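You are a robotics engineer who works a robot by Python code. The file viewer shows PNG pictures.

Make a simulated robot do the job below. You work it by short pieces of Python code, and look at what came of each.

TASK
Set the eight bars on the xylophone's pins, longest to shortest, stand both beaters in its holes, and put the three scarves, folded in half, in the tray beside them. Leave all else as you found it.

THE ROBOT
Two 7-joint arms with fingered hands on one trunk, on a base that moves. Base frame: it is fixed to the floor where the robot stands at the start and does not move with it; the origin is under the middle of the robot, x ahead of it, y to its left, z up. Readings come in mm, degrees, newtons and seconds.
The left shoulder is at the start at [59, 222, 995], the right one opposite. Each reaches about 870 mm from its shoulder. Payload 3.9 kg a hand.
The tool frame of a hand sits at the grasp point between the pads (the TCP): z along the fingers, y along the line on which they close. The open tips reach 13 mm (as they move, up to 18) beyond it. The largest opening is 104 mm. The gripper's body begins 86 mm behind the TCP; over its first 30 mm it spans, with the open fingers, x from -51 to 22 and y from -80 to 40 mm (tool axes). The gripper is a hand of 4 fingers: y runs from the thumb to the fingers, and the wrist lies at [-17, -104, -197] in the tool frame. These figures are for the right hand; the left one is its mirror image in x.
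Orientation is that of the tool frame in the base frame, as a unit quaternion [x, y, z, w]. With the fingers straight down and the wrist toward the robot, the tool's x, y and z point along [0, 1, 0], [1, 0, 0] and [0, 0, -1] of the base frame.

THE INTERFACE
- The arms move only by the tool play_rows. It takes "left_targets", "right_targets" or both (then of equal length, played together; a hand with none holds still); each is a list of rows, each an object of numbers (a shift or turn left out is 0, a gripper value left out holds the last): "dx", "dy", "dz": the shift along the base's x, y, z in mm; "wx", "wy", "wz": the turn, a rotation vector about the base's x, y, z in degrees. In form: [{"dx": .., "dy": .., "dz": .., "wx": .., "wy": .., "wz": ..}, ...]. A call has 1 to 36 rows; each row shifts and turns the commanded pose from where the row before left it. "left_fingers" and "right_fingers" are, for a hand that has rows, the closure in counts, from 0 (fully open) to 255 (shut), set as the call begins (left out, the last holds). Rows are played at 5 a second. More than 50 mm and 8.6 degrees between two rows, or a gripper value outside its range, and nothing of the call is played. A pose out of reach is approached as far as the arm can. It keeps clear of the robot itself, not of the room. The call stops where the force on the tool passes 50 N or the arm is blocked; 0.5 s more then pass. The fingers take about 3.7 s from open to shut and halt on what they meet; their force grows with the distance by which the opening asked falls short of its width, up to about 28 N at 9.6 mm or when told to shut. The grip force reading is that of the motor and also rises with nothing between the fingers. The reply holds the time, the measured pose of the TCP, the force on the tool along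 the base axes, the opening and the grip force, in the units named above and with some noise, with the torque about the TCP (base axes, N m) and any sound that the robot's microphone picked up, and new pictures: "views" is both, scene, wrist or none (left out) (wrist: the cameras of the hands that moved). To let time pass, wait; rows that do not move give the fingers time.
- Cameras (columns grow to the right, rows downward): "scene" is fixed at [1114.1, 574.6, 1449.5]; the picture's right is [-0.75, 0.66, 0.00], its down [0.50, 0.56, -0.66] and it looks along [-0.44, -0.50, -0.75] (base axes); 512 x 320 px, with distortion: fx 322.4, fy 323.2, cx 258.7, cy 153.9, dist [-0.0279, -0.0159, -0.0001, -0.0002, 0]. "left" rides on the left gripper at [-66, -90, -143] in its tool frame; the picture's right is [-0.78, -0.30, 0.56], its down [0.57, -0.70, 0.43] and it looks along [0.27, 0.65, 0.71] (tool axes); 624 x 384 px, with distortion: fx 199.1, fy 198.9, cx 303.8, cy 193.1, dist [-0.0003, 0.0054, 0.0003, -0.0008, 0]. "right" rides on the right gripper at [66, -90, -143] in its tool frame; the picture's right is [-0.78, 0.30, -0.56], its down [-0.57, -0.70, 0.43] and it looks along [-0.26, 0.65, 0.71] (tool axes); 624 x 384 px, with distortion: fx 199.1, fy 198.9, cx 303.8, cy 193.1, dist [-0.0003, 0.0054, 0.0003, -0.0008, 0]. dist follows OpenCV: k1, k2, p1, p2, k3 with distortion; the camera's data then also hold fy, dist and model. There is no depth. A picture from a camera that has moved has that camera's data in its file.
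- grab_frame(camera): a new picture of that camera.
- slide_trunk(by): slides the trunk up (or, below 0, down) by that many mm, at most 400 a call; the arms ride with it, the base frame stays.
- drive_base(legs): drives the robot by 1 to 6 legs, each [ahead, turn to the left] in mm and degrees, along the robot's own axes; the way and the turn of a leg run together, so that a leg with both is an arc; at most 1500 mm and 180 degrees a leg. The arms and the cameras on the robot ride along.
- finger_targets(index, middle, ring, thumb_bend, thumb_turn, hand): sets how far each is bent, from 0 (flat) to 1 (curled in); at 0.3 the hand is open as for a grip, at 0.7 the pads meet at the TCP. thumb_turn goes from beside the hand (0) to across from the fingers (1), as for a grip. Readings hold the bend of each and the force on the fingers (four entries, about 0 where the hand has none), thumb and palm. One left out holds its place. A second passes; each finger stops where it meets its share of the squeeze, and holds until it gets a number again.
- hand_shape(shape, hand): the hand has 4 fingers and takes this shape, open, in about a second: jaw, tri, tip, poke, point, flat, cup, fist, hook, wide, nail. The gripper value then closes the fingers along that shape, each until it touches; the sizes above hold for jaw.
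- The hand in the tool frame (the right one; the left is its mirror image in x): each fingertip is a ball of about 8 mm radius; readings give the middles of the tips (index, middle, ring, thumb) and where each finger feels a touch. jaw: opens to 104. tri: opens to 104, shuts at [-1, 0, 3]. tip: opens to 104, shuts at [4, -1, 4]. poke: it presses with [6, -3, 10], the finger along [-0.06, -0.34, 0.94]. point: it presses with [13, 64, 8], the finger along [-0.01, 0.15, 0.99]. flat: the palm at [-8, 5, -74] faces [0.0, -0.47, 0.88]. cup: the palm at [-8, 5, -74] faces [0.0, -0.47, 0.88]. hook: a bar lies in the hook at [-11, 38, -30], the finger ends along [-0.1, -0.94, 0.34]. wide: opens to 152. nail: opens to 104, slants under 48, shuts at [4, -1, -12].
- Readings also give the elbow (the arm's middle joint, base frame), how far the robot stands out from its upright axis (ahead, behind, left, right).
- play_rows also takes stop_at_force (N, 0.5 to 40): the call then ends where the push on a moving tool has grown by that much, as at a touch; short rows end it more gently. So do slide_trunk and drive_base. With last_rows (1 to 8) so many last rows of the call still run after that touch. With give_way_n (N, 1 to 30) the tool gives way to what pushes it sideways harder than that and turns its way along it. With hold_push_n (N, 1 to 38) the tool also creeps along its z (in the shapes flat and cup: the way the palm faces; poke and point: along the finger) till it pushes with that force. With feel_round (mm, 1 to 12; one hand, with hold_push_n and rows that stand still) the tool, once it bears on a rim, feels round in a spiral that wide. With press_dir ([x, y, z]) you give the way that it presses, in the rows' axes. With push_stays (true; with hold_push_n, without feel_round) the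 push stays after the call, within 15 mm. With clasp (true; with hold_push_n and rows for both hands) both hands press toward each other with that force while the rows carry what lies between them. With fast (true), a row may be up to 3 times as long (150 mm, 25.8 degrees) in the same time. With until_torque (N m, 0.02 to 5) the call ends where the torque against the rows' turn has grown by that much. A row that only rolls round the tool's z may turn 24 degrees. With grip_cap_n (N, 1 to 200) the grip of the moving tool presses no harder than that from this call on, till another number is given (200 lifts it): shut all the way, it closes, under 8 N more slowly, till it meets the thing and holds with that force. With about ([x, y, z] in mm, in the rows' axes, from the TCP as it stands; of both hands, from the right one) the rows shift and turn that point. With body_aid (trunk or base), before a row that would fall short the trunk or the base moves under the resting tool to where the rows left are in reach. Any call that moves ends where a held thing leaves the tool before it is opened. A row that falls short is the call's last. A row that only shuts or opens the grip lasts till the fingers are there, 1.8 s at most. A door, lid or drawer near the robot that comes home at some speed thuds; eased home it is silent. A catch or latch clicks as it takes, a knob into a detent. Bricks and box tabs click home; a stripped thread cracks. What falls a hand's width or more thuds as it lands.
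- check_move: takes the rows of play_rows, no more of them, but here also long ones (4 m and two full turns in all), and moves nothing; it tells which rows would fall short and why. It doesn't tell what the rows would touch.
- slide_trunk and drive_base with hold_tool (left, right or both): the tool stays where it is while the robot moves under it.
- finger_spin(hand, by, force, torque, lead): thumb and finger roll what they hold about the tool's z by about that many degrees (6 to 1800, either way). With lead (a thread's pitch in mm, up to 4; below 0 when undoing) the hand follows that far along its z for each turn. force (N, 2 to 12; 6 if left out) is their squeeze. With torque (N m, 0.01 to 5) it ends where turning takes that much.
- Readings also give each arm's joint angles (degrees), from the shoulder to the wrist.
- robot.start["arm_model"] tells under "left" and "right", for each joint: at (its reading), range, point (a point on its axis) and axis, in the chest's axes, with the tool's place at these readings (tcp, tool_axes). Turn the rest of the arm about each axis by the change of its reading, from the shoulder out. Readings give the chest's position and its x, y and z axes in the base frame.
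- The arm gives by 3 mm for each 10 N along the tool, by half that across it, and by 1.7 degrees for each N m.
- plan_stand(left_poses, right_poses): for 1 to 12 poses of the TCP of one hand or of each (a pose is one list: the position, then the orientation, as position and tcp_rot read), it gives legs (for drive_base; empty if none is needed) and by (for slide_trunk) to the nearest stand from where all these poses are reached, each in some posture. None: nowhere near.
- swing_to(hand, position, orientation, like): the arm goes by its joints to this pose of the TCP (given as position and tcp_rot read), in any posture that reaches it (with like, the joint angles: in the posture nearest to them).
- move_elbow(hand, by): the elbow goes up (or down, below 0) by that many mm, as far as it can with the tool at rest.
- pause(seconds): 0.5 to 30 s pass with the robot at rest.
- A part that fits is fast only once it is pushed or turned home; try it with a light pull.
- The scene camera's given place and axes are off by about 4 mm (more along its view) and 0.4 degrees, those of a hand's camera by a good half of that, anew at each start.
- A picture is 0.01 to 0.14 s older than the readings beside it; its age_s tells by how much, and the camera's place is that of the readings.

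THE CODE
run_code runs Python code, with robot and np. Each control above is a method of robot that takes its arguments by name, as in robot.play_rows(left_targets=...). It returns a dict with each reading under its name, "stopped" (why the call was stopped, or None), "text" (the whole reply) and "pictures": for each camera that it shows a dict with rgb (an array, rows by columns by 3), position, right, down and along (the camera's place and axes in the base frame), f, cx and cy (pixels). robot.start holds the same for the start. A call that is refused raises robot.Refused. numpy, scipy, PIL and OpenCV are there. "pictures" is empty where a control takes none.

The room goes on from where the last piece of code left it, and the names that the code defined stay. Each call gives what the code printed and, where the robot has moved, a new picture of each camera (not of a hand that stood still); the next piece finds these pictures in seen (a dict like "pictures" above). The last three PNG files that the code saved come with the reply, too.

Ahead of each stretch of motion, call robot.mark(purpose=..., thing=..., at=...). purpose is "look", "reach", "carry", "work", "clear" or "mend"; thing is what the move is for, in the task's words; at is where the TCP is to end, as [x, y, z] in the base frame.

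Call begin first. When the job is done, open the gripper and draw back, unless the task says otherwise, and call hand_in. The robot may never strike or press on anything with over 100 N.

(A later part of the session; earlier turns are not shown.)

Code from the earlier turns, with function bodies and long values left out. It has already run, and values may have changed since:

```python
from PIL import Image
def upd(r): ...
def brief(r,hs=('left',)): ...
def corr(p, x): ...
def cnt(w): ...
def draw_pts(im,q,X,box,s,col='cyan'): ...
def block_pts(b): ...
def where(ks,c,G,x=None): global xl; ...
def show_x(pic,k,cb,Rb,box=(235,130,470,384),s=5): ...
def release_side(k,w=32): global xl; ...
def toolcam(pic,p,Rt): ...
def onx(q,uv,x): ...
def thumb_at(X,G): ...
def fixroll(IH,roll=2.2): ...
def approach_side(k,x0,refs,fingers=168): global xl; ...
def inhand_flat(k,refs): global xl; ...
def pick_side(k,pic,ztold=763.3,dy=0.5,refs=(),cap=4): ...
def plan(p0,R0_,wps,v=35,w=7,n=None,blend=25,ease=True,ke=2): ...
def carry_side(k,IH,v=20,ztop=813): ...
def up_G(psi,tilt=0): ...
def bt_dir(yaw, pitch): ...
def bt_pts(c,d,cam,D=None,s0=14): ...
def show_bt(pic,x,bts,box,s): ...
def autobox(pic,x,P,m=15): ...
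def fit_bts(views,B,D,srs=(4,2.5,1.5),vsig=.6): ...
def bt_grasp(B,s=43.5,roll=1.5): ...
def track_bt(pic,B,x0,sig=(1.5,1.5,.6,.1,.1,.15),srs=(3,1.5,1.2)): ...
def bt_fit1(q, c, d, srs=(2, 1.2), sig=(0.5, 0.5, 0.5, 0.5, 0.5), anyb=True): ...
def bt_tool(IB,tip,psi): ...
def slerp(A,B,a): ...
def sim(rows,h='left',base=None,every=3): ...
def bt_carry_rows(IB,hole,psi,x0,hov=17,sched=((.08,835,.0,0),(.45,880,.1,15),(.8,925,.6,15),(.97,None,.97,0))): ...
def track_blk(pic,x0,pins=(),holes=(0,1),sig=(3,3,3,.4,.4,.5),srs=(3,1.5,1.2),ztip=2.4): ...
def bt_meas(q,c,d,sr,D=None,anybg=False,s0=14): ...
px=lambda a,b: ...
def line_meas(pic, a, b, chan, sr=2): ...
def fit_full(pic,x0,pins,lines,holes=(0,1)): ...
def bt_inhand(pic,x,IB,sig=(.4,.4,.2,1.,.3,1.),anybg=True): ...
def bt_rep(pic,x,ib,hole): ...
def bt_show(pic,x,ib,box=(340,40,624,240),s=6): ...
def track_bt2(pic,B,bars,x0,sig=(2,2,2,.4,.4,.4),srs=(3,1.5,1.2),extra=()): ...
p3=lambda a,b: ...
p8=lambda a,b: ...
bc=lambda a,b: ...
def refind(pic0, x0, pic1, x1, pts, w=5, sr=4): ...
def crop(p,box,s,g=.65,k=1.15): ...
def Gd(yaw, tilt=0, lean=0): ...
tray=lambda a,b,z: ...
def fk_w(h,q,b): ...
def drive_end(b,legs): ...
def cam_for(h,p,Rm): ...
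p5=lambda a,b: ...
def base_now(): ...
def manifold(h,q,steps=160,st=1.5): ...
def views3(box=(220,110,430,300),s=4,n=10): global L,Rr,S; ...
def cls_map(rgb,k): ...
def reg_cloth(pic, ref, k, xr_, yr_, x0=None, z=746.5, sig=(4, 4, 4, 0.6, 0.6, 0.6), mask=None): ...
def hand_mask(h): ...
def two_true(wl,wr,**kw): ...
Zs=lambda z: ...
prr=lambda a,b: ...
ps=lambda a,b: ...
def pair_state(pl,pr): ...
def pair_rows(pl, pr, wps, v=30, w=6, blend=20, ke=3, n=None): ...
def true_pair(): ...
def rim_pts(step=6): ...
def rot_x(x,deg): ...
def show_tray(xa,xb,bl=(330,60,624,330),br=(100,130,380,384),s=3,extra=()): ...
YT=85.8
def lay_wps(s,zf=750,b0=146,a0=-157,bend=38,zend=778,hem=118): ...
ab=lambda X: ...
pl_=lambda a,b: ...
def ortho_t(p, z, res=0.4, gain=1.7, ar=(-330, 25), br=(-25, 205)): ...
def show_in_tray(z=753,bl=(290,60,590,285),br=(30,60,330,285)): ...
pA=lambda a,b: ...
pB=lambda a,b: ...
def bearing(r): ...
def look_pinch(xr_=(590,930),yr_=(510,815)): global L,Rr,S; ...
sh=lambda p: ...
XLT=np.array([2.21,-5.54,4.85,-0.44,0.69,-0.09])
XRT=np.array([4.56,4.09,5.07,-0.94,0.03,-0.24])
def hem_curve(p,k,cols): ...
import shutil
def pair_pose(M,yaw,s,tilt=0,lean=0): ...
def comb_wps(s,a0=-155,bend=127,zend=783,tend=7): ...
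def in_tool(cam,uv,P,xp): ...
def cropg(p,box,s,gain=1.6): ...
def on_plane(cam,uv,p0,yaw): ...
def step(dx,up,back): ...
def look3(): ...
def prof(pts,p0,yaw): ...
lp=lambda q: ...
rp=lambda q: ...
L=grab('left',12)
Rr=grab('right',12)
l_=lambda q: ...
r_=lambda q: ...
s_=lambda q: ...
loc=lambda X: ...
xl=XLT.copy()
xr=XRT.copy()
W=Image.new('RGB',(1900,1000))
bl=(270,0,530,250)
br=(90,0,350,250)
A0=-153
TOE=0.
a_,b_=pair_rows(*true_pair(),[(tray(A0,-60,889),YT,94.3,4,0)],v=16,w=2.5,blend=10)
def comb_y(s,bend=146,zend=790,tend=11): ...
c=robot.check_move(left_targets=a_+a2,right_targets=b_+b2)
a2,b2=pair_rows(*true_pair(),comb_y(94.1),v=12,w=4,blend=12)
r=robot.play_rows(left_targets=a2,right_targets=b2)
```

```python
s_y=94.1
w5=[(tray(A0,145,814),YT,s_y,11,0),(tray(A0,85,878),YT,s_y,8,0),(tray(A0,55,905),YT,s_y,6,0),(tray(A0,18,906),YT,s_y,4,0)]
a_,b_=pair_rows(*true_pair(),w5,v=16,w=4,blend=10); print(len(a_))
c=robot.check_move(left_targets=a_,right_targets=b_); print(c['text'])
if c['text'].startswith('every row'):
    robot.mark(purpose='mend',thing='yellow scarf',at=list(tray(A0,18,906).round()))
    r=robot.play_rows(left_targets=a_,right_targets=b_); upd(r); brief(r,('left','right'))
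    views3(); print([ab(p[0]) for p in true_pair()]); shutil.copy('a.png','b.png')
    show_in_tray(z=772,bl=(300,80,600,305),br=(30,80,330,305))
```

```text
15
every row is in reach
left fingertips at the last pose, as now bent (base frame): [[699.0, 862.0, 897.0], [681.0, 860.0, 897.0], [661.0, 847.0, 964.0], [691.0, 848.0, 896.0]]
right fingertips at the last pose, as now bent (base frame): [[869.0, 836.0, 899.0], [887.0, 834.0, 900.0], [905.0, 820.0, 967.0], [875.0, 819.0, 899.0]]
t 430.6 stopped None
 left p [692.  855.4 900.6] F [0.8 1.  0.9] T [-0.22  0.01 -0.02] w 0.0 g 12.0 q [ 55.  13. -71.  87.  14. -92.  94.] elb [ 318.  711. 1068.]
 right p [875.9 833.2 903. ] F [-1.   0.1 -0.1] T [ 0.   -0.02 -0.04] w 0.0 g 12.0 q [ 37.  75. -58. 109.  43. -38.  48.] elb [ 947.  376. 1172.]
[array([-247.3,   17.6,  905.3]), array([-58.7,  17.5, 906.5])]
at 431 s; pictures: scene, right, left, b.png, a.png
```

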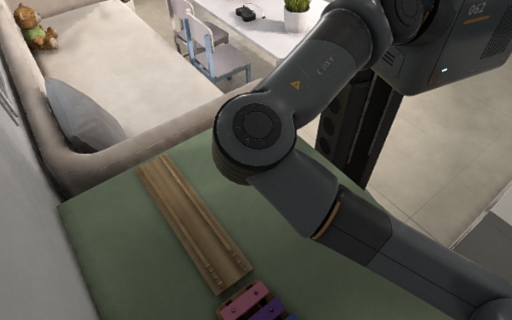

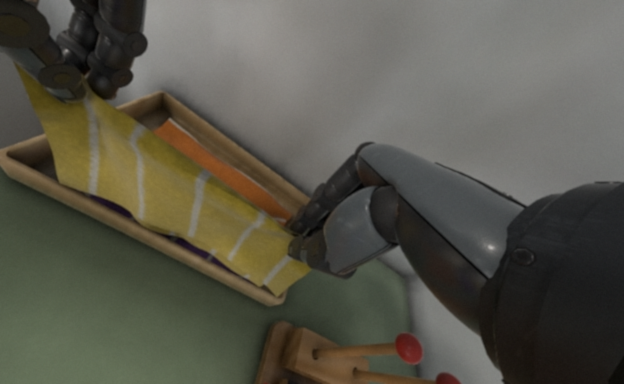

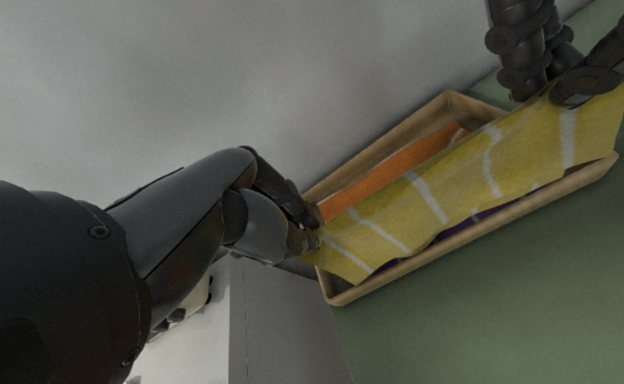

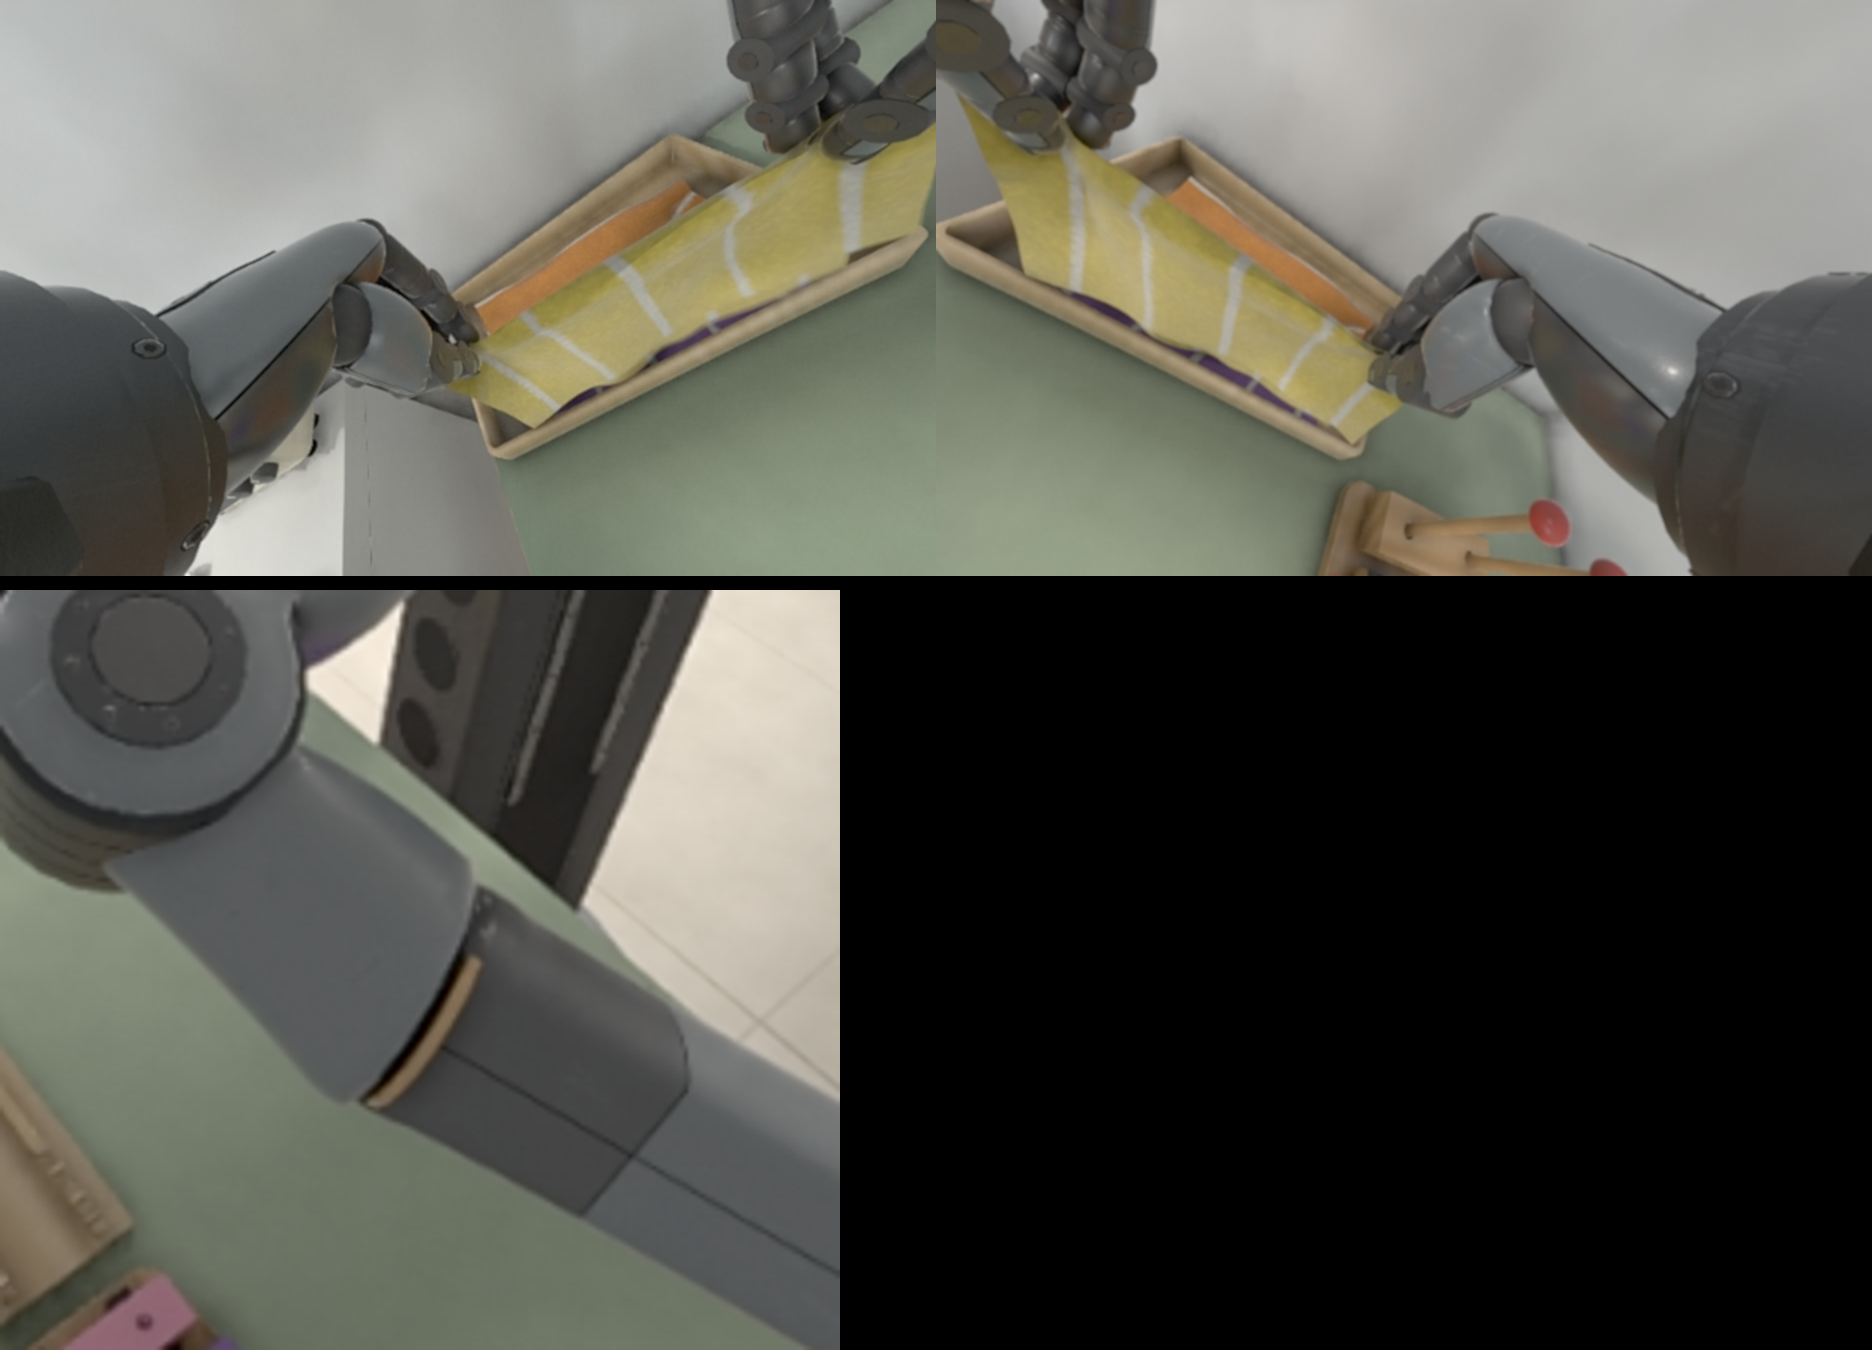

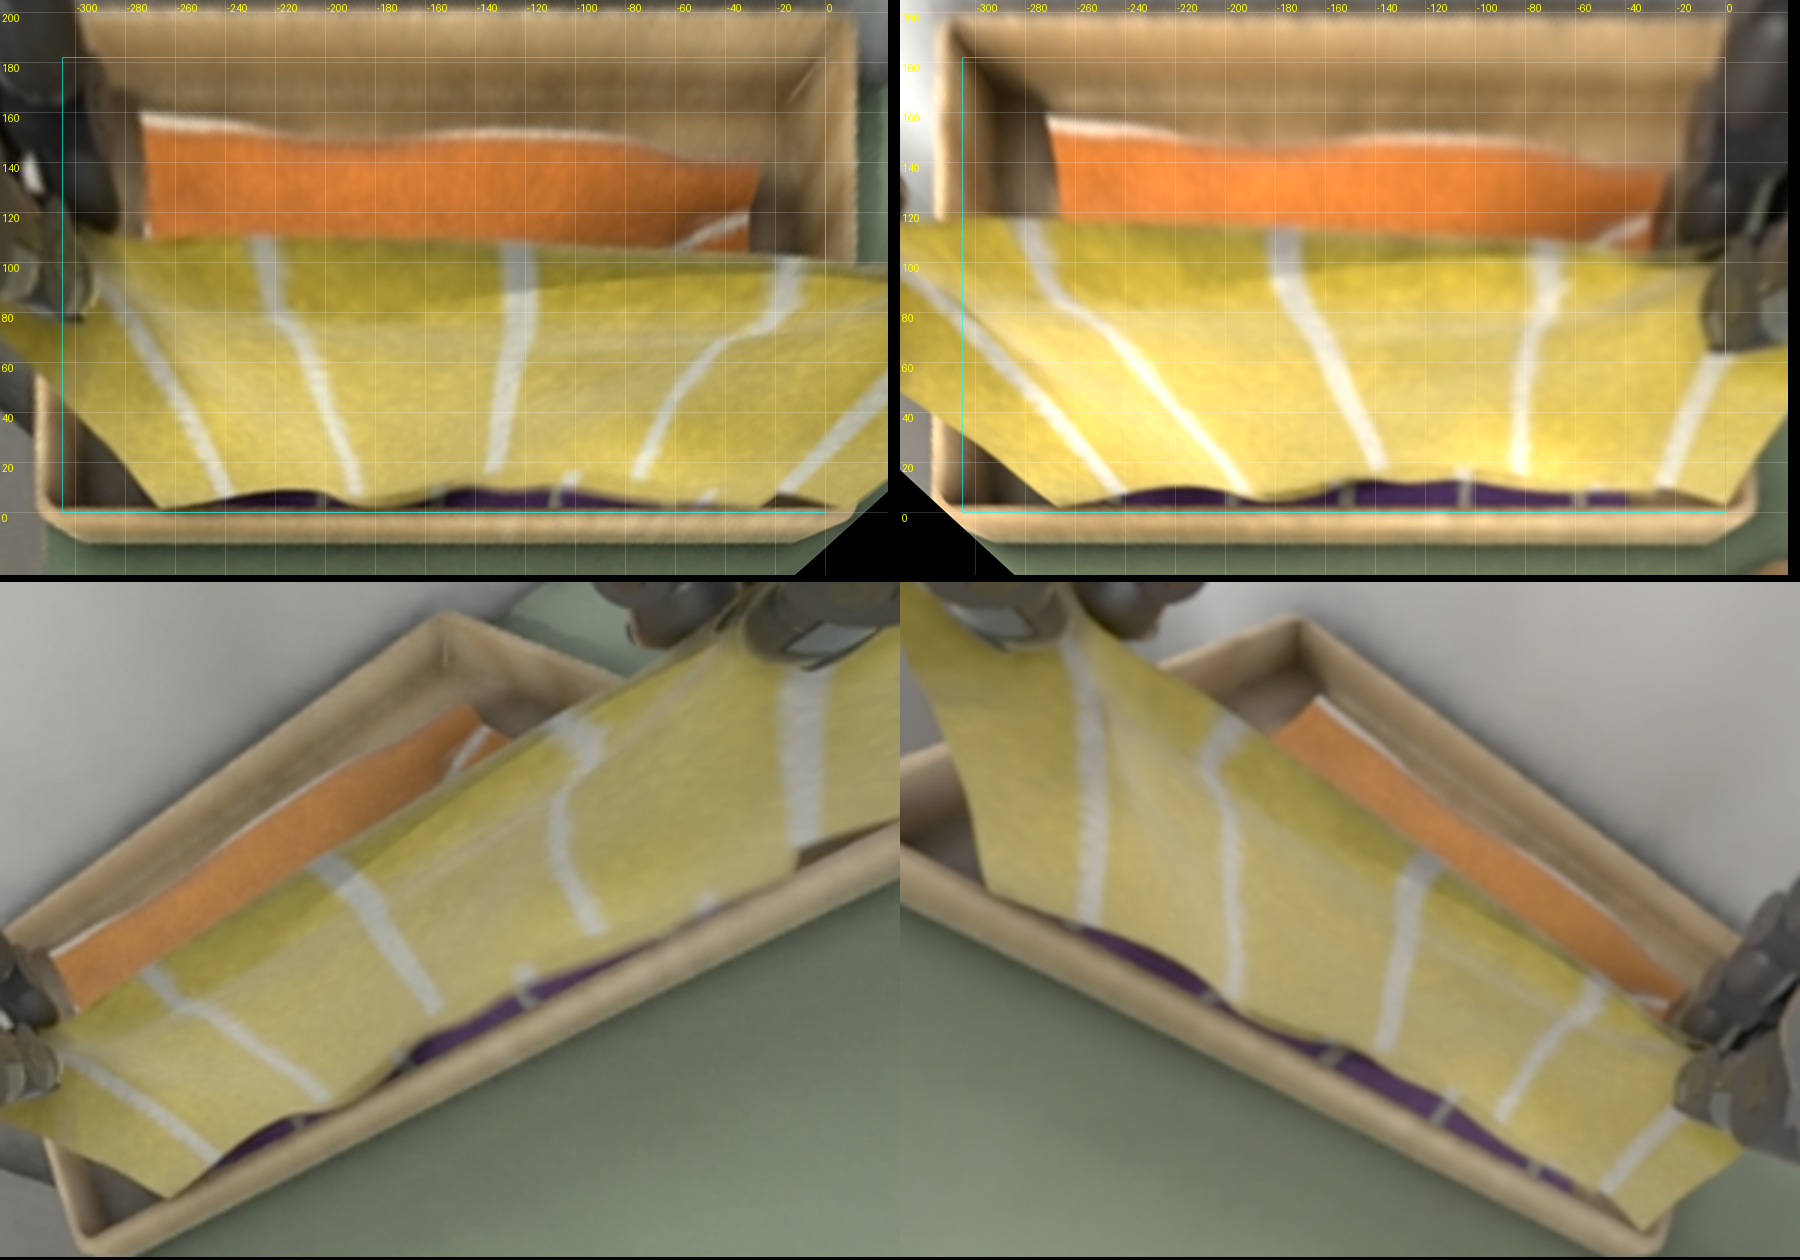

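```python
w6=[(tray(A0,35,884),YT,s_y,4,0),(tray(A0,64,851),YT,s_y,4,0),(tray(A0,112,805),YT,s_y,4,0),(tray(A0,136,791),YT,s_y,5,0)]
a_,b_=pair_rows(*true_pair(),w6,v=11,w=4,blend=10); print(len(a_))
c=robot.check_move(left_targets=a_,right_targets=b_); print(c['text'])
if c['text'].startswith('every row'):
    robot.mark(purpose='carry',thing='yellow scarf',at=list(tray(A0,136,791).round()))
    r=robot.play_rows(left_targets=a_,right_targets=b_); upd(r); brief(r,('left','right'))
    views3(); print([ab(p[0]) for p in true_pair()]); shutil.copy('a.png','b.png')
    show_in_tray(z=766,bl=(300,130,600,355),br=(30,130,330,355))
```

```text
19
every row is in reach
left fingertips at the last pose, as now bent (base frame): [[708.0, 980.0, 783.0], [690.0, 978.0, 783.0], [669.0, 965.0, 849.0], [700.0, 966.0, 782.0]]
right fingertips at the last pose, as now bent (base frame): [[878.0, 954.0, 784.0], [896.0, 952.0, 785.0], [914.0, 938.0, 852.0], [884.0, 937.0, 783.0]]
t 435.7 stopped None
 left p [700.7 973.6 786.1] F [0.9 0.2 0.9] T [-0.12  0.    0.  ] w 0.0 g 12.1 q [ 60.  -1. -76.  38.  18. -57.  90.] elb [ 388.  681. 1076.]
 right p [883.9 952.2 787.7] F [-1.  -0.2 -0.1] T [ 0.04  0.   -0.03] w 0.0 g 12.2 q [ 48.  44. -68.  64.  48. -26.  32.] elb [ 872.  499. 1097.]
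[array([-247.4,  136.1,  790.8]), array([-59.5, 136.8, 791.1])]
at 436 s; pictures: scene, right, left, b.png, a.png
```

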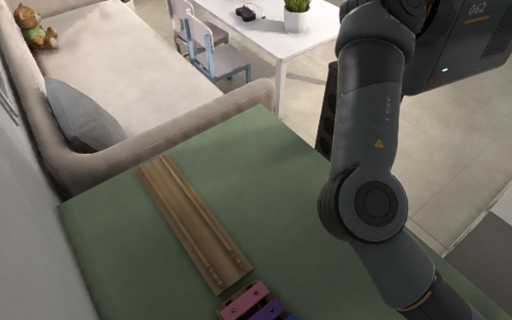

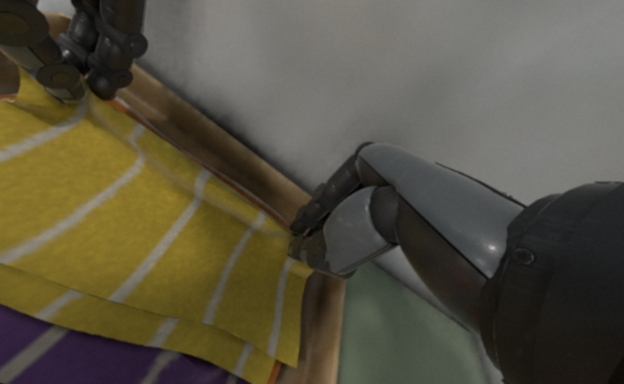

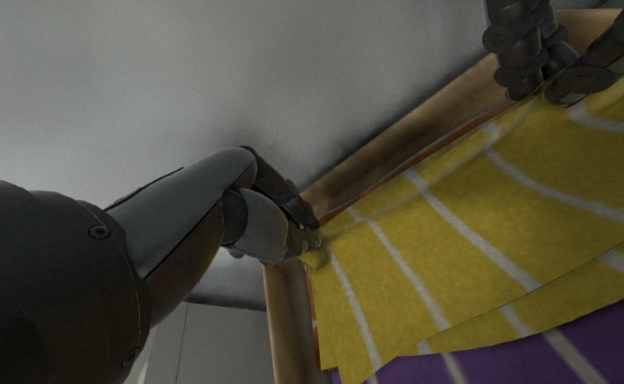

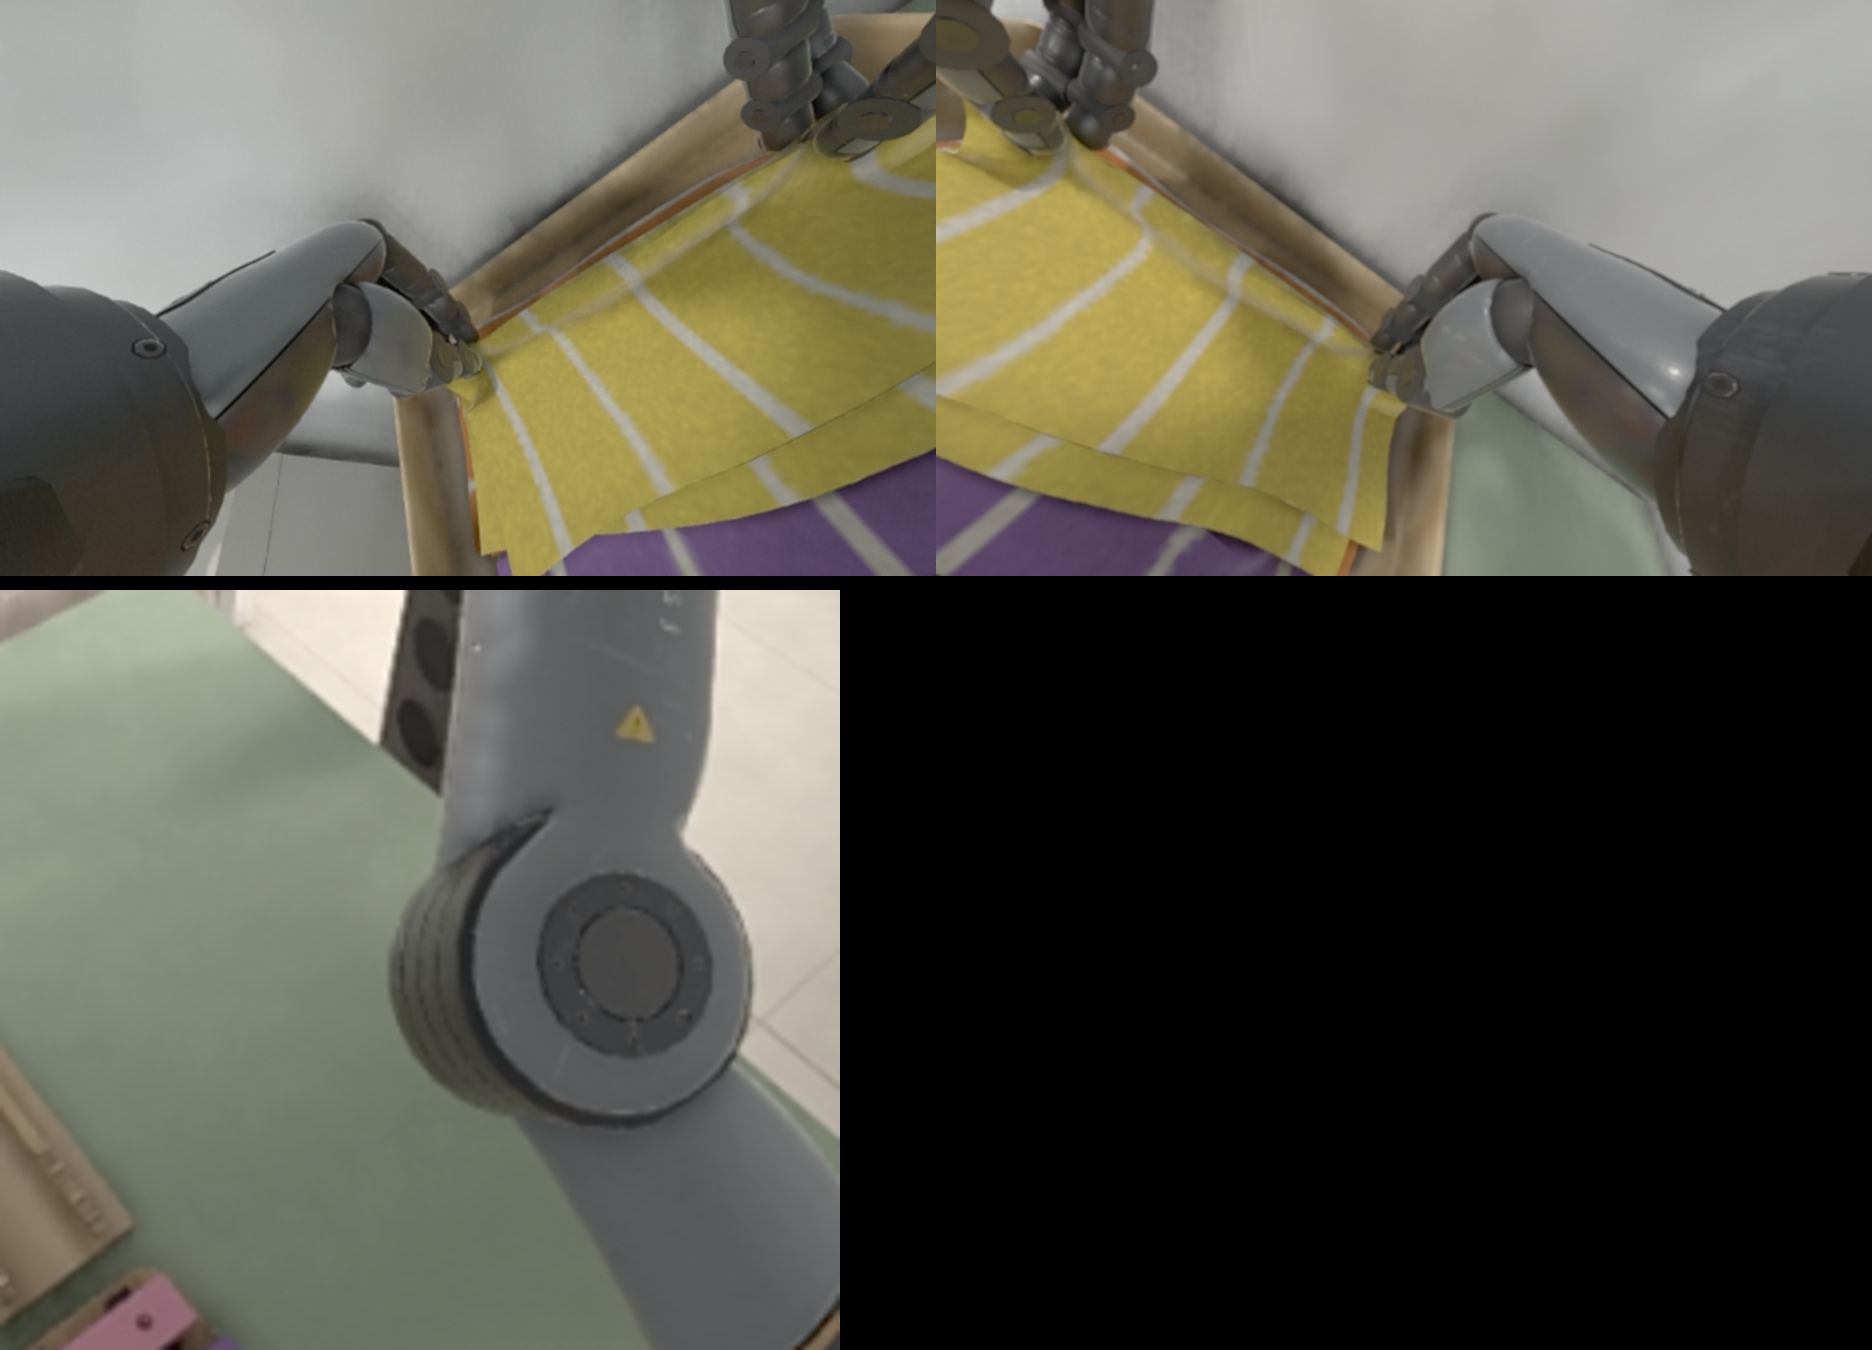

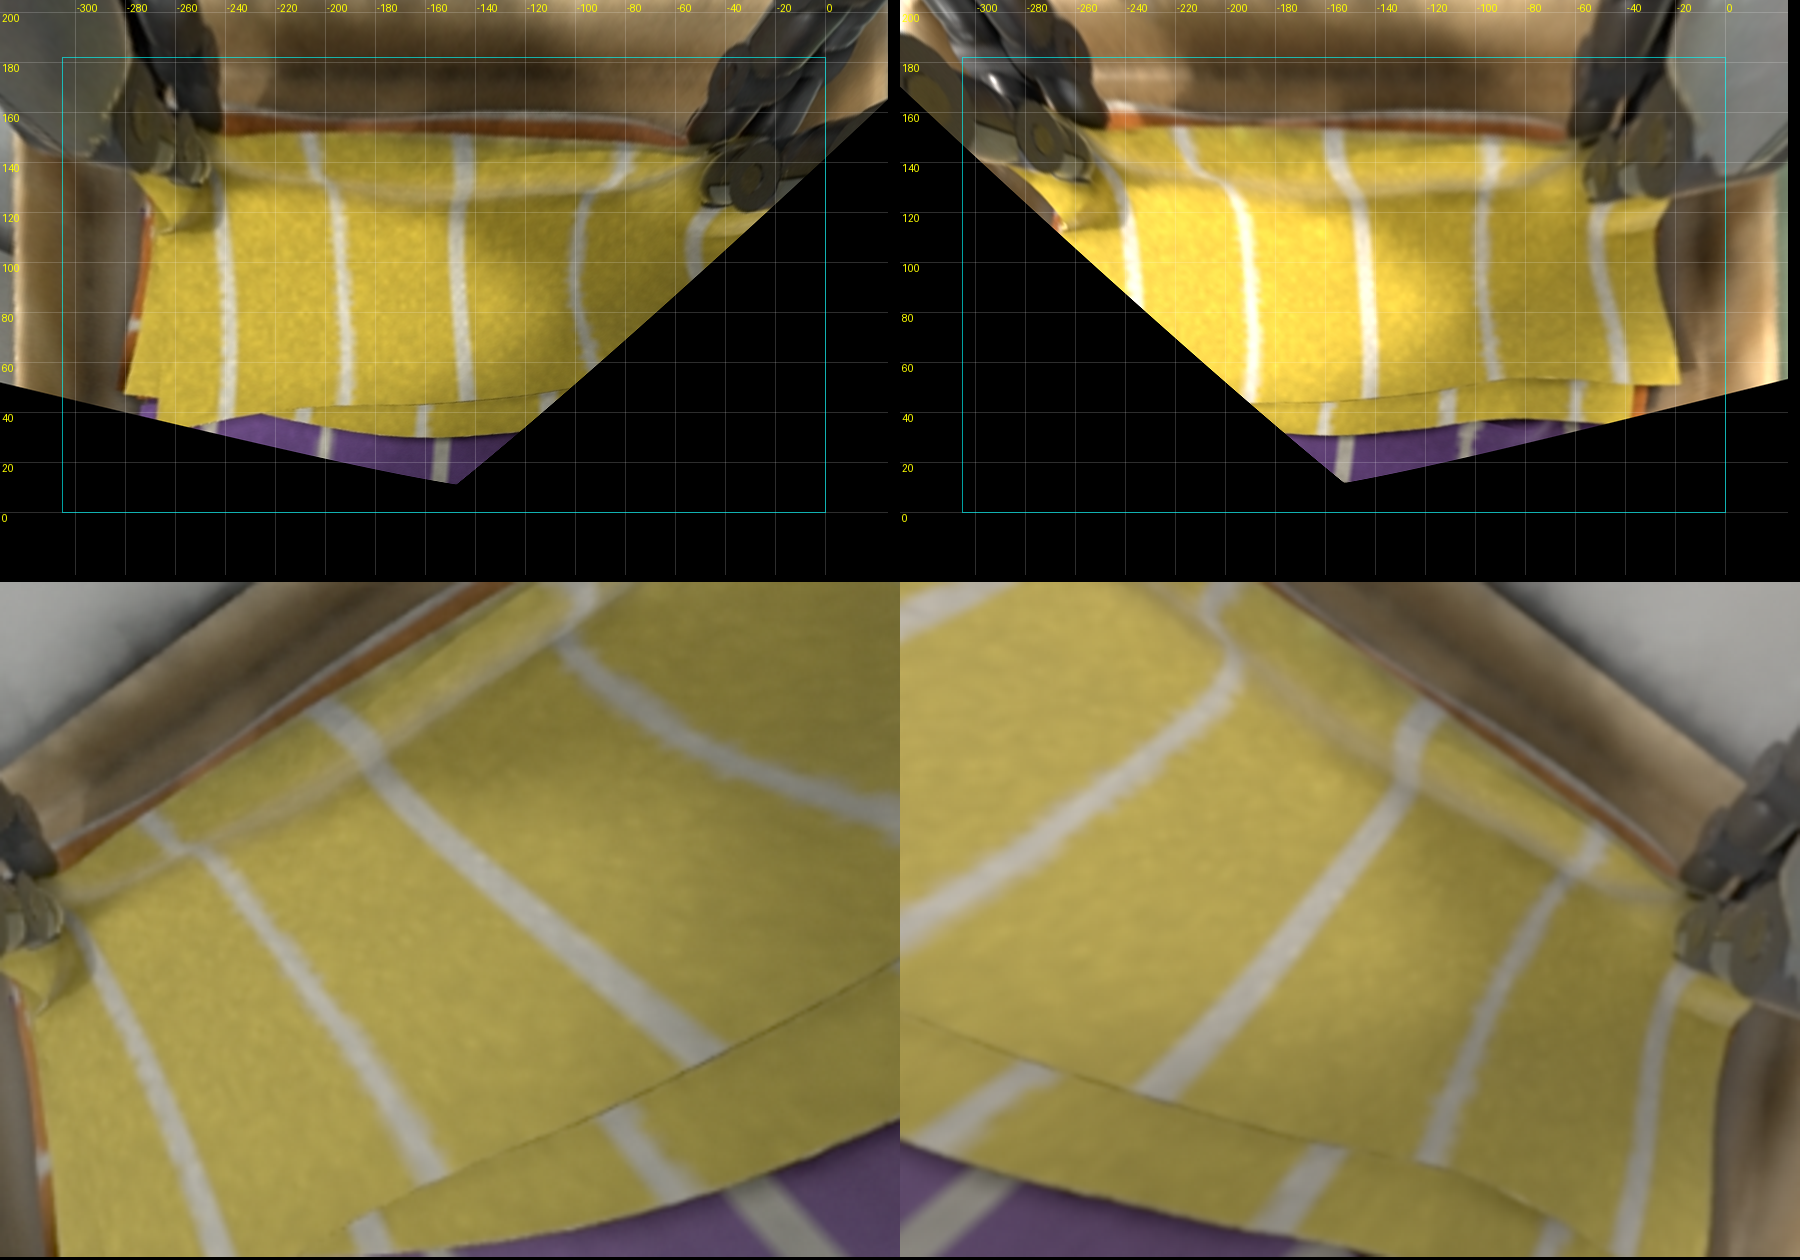

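```python
print(true_pair())
print(A0,s_y,YT,TOE)
views3()
```

```text
((array([701.44, 967.11, 790.84]), array([[-1.  ,  0.07,  0.01],
       [ 0.07,  0.99,  0.08],
       [ 0.  ,  0.08, -1.  ]])), (array([888.81, 953.8 , 791.09]), array([[-1.  ,  0.07,  0.01],
       [ 0.07,  0.99,  0.09],
       [ 0.  ,  0.09, -1.  ]])))
-153 94.1 85.8 0.0
at 436 s; pictures: a.png
```

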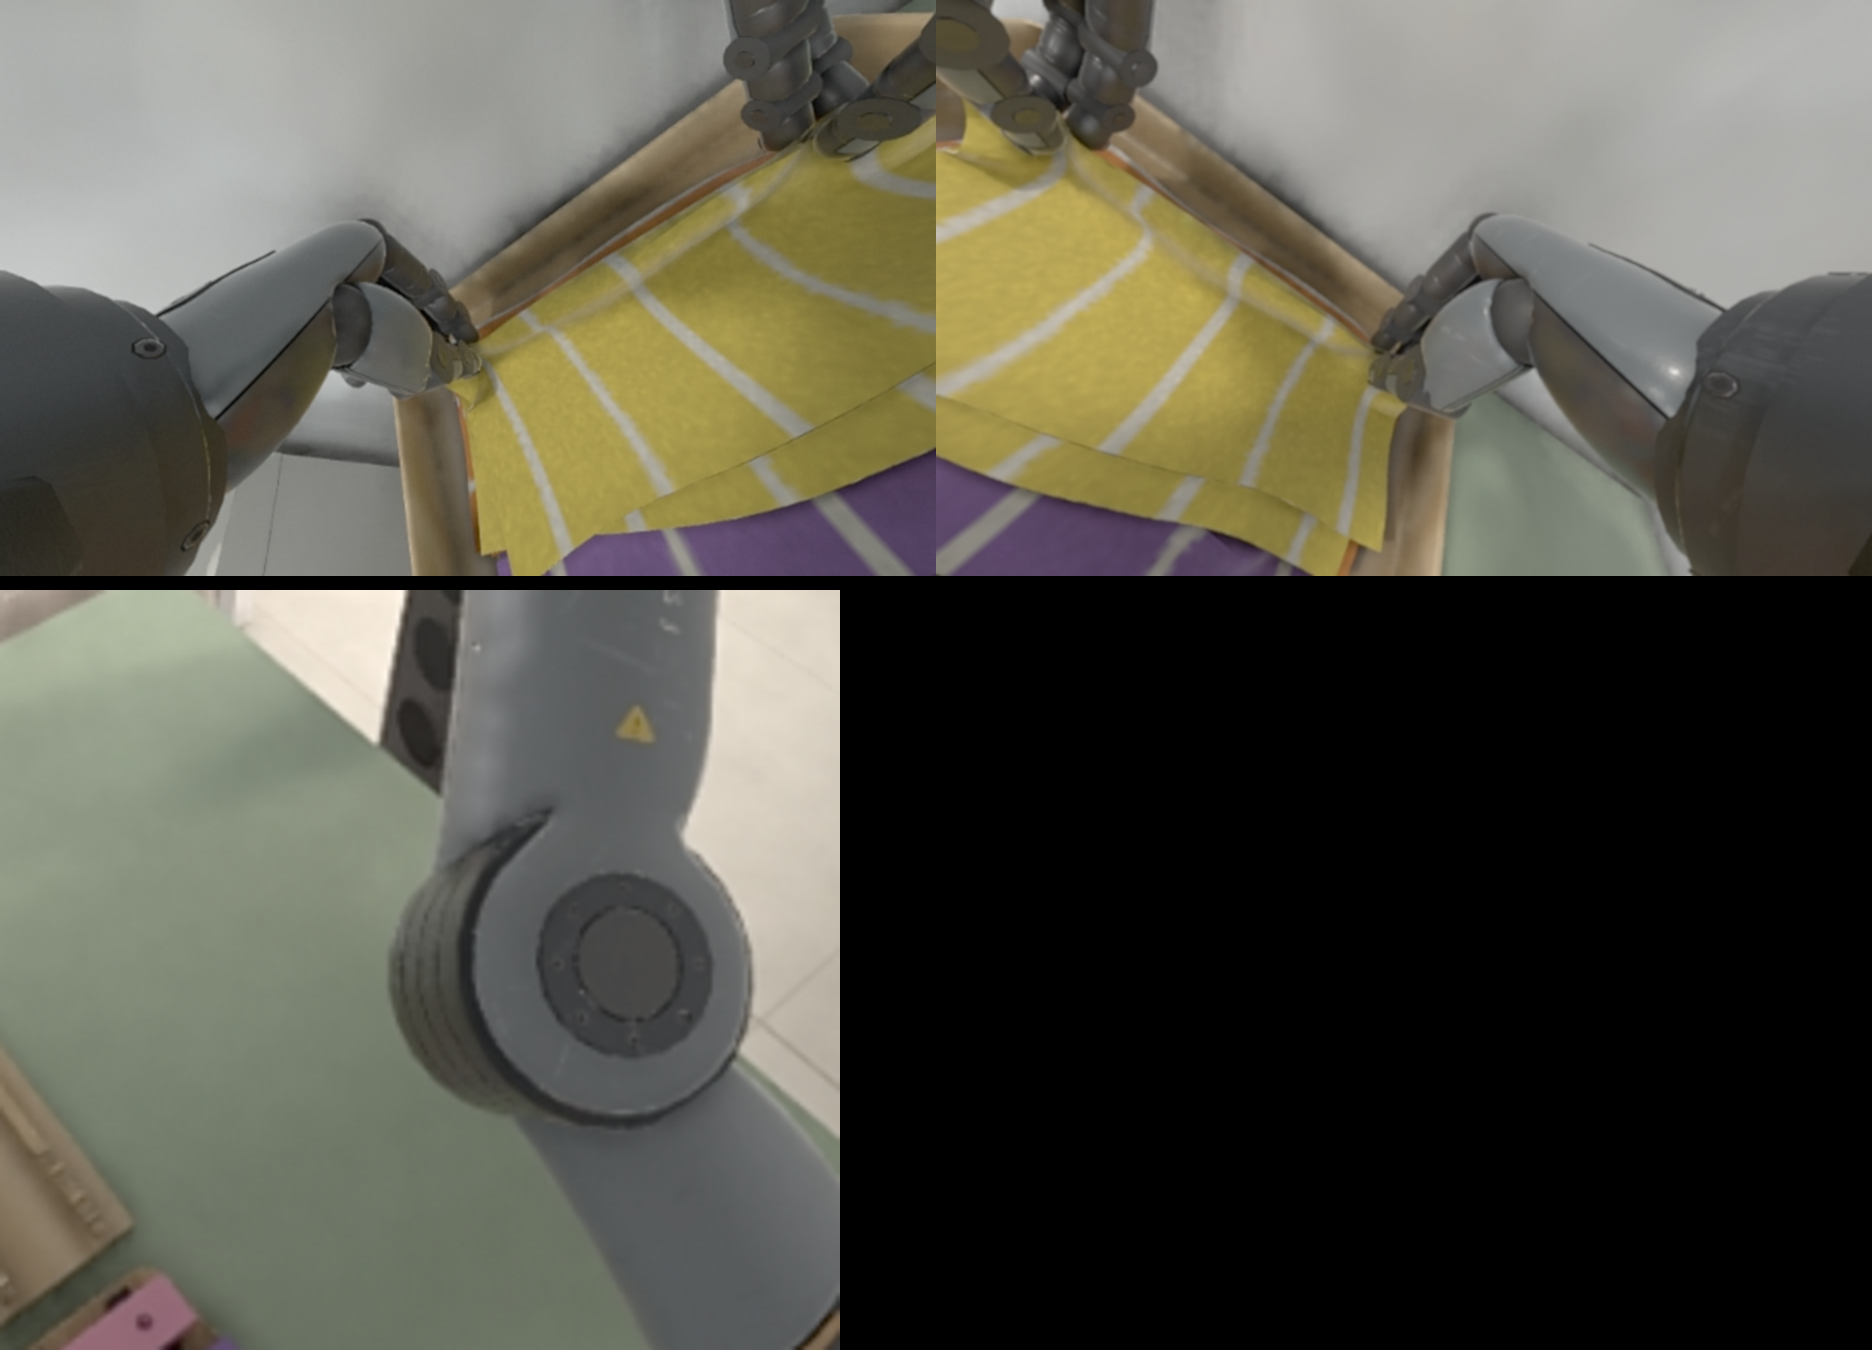

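```python
pl,pr=true_pair()
print(ab(pl[0]),ab(pr[0]), pair_state(pl,pr))
wp1=(tray(A0,149,789),YT,s_y,10,0)
rl,rr=pair_rows(pl,pr,[wp1],n=4,ke=1,blend=2)
p1=pair_pose(*wp1)
rl2,rr2=pair_rows(*p1,[(tray(A0,150,815),YT,s_y,11,0),(tray(A0,105,868),YT,s_y,8,0)],v=22,ke=2,blend=10)
print(len(rl),len(rl2)); print(rl); print(rl2)
c=robot.check_move(left_targets=rl+rl2,right_targets=rr+rr2); print(c['text'])
```

```text
[-247.4  136.1  790.8] [-59.5 136.8 791.1] (array([795.12, 960.45, 790.96]), np.float64(85.9363291617932), np.float64(93.92090209508602))
4 7
[{'dx': 0.19986857992239493, 'dy': 2.1222289339403915, 'dz': -0.3059471948353121, 'wx': 0.9001150901475312, 'wy': -0.07054898188673756, 'wz': -0.0113744334194435}, {'dx': 0.3997864472564743, 'dy': 4.24452554586594, 'dz': -0.6118943896708515, 'wx': 1.800192345417664, 'wy': -0.14158892611195745, 'wz': -0.022956720899276223}, {'dx': 0.3998522546454524, 'dy': 4.244615737465779, 'dz': -0.6118943896707378, 'wx': 1.8001423353238202, 'wy': -0.14223471770270407, 'wz': -0.02323465406811441}, {'dx': 0.19995083914750467, 'dy': 2.1223416734125067, 'dz': -0.30594719483542576, 'wx': 0.9000525795069795, 'wy': -0.07135623375042349, 'wz': -0.011721754321046425}]
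[{'dx': 0.01817703181768593, 'dy': 0.24413349038002252, 'dz': 6.365040326098551, 'wx': 0.24415180251291133, 'wy': -0.017929387620313056, 'wz': 6.042315796317124e-15}, {'dx': 0.01553719101173101, 'dy': 0.20867811149537374, 'dz': 12.633186612730924, 'wx': 0.45503499509795403, 'wy': -0.03341568124399604, 'wz': -1.339914302624223e-14}, {'dx': -0.545720929049935, 'dy': -7.329511028915817, 'dz': 16.301192975664776, 'wx': -0.22684096815138255, 'wy': 0.016658159408584176, 'wz': -4.874856743807804e-15}, {'dx': -0.9183278329206814, 'dy': -12.333948766212984, 'dz': 14.566860028501992, 'wx': -0.8223249279694653, 'wy': 0.06038776790366302, 'wz': -3.7986848101945306e-16}, {'dx': -0.9183278329205677, 'dy': -12.333948766213211, 'dz': 14.566860028501765, 'wx': -0.8223249279694661, 'wy': 0.060387767903663, 'wz': 3.72758383604179e-16}, {'dx': -0.6122185552804922, 'dy': -8.222632510808694, 'dz': 9.711240019001366, 'wx': -0.5482166186463122, 'wy': 0.040258511935775405, 'wz': 1.0334922939069374e-16}, {'dx': -0.30610927764018925, 'dy': -4.1113162554041764, 'dz': 4.855620009500626, 'wx': -0.27410830932315466, 'wy': 0.020129255967887658, 'wz': -1.5176741009961383e-16}]
every row is in reach
left fingertips at the last pose, as now bent (base frame): [[706.0, 949.0, 861.0], [688.0, 947.0, 860.0], [667.0, 930.0, 926.0], [698.0, 935.0, 859.0]]
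right fingertips at the last pose, as now bent (base frame): [[876.0, 923.0, 861.0], [894.0, 920.0, 862.0], [912.0, 903.0, 928.0], [882.0, 906.0, 859.0]]
at 436 s; pictures: scene
```

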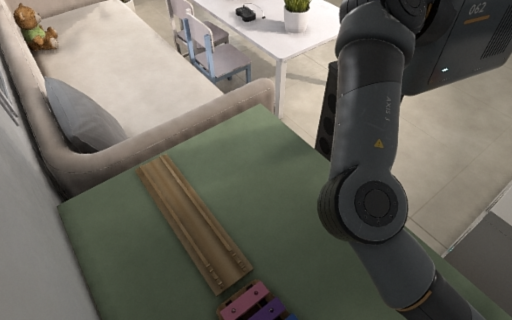

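```python
robot.mark(purpose='clear',thing='yellow scarf',at=[float(x) for x in pair_pose(tray(A0,105,868),YT,s_y,8,0)[1][0]])
r=robot.play_rows(left_targets=rl,right_targets=rr,left_fingers=cnt(22),right_fingers=cnt(22),stop_at_force=8); upd(r); brief(r,('left','right'))
if not r['stopped']:
    r=robot.play_rows(left_targets=rl2,right_targets=rr2); upd(r); brief(r,('left','right'))
views3(); shutil.copy('a.png','b.png')
show_in_tray(z=762,bl=(300,110,600,335),br=(30,110,330,335))
```

```text
t 436.9 stopped None
 left p [702.1 986.6 784.4] F [-0.2  1.   0.5] T [-0.17 -0.04 -0.03] w 23.4 g 0.2 q [ 62.  -1. -86.  36.  18. -54.  98.] elb [ 390.  683. 1080.]
 right p [885.8 964.1 785.3] F [-0.1 -0.2 -0.3] T [ 0.05  0.   -0.01] w 20.2 g 0.0 q [ 46.  42. -65.  61.  40. -21.  37.] elb [ 864.  496. 1082.]
t 438.8 stopped None
 left p [699.  942.7 863.7] F [0.1 0.6 0.8] T [-0.14  0.01  0.  ] w 23.3 g 0.0 q [ 63.  12. -79.  68.  19. -74.  97.] elb [ 336.  724. 1099.]
 right p [883.4 919.7 864.8] F [-0.1 -0.1 -0.5] T [ 0.06 -0.01 -0.02] w 20.2 g 0.2 q [ 43.  58. -61.  87.  40. -33.  43.] elb [ 916.  444. 1124.]
at 439 s; pictures: scene, right, left, b.png, a.png
```

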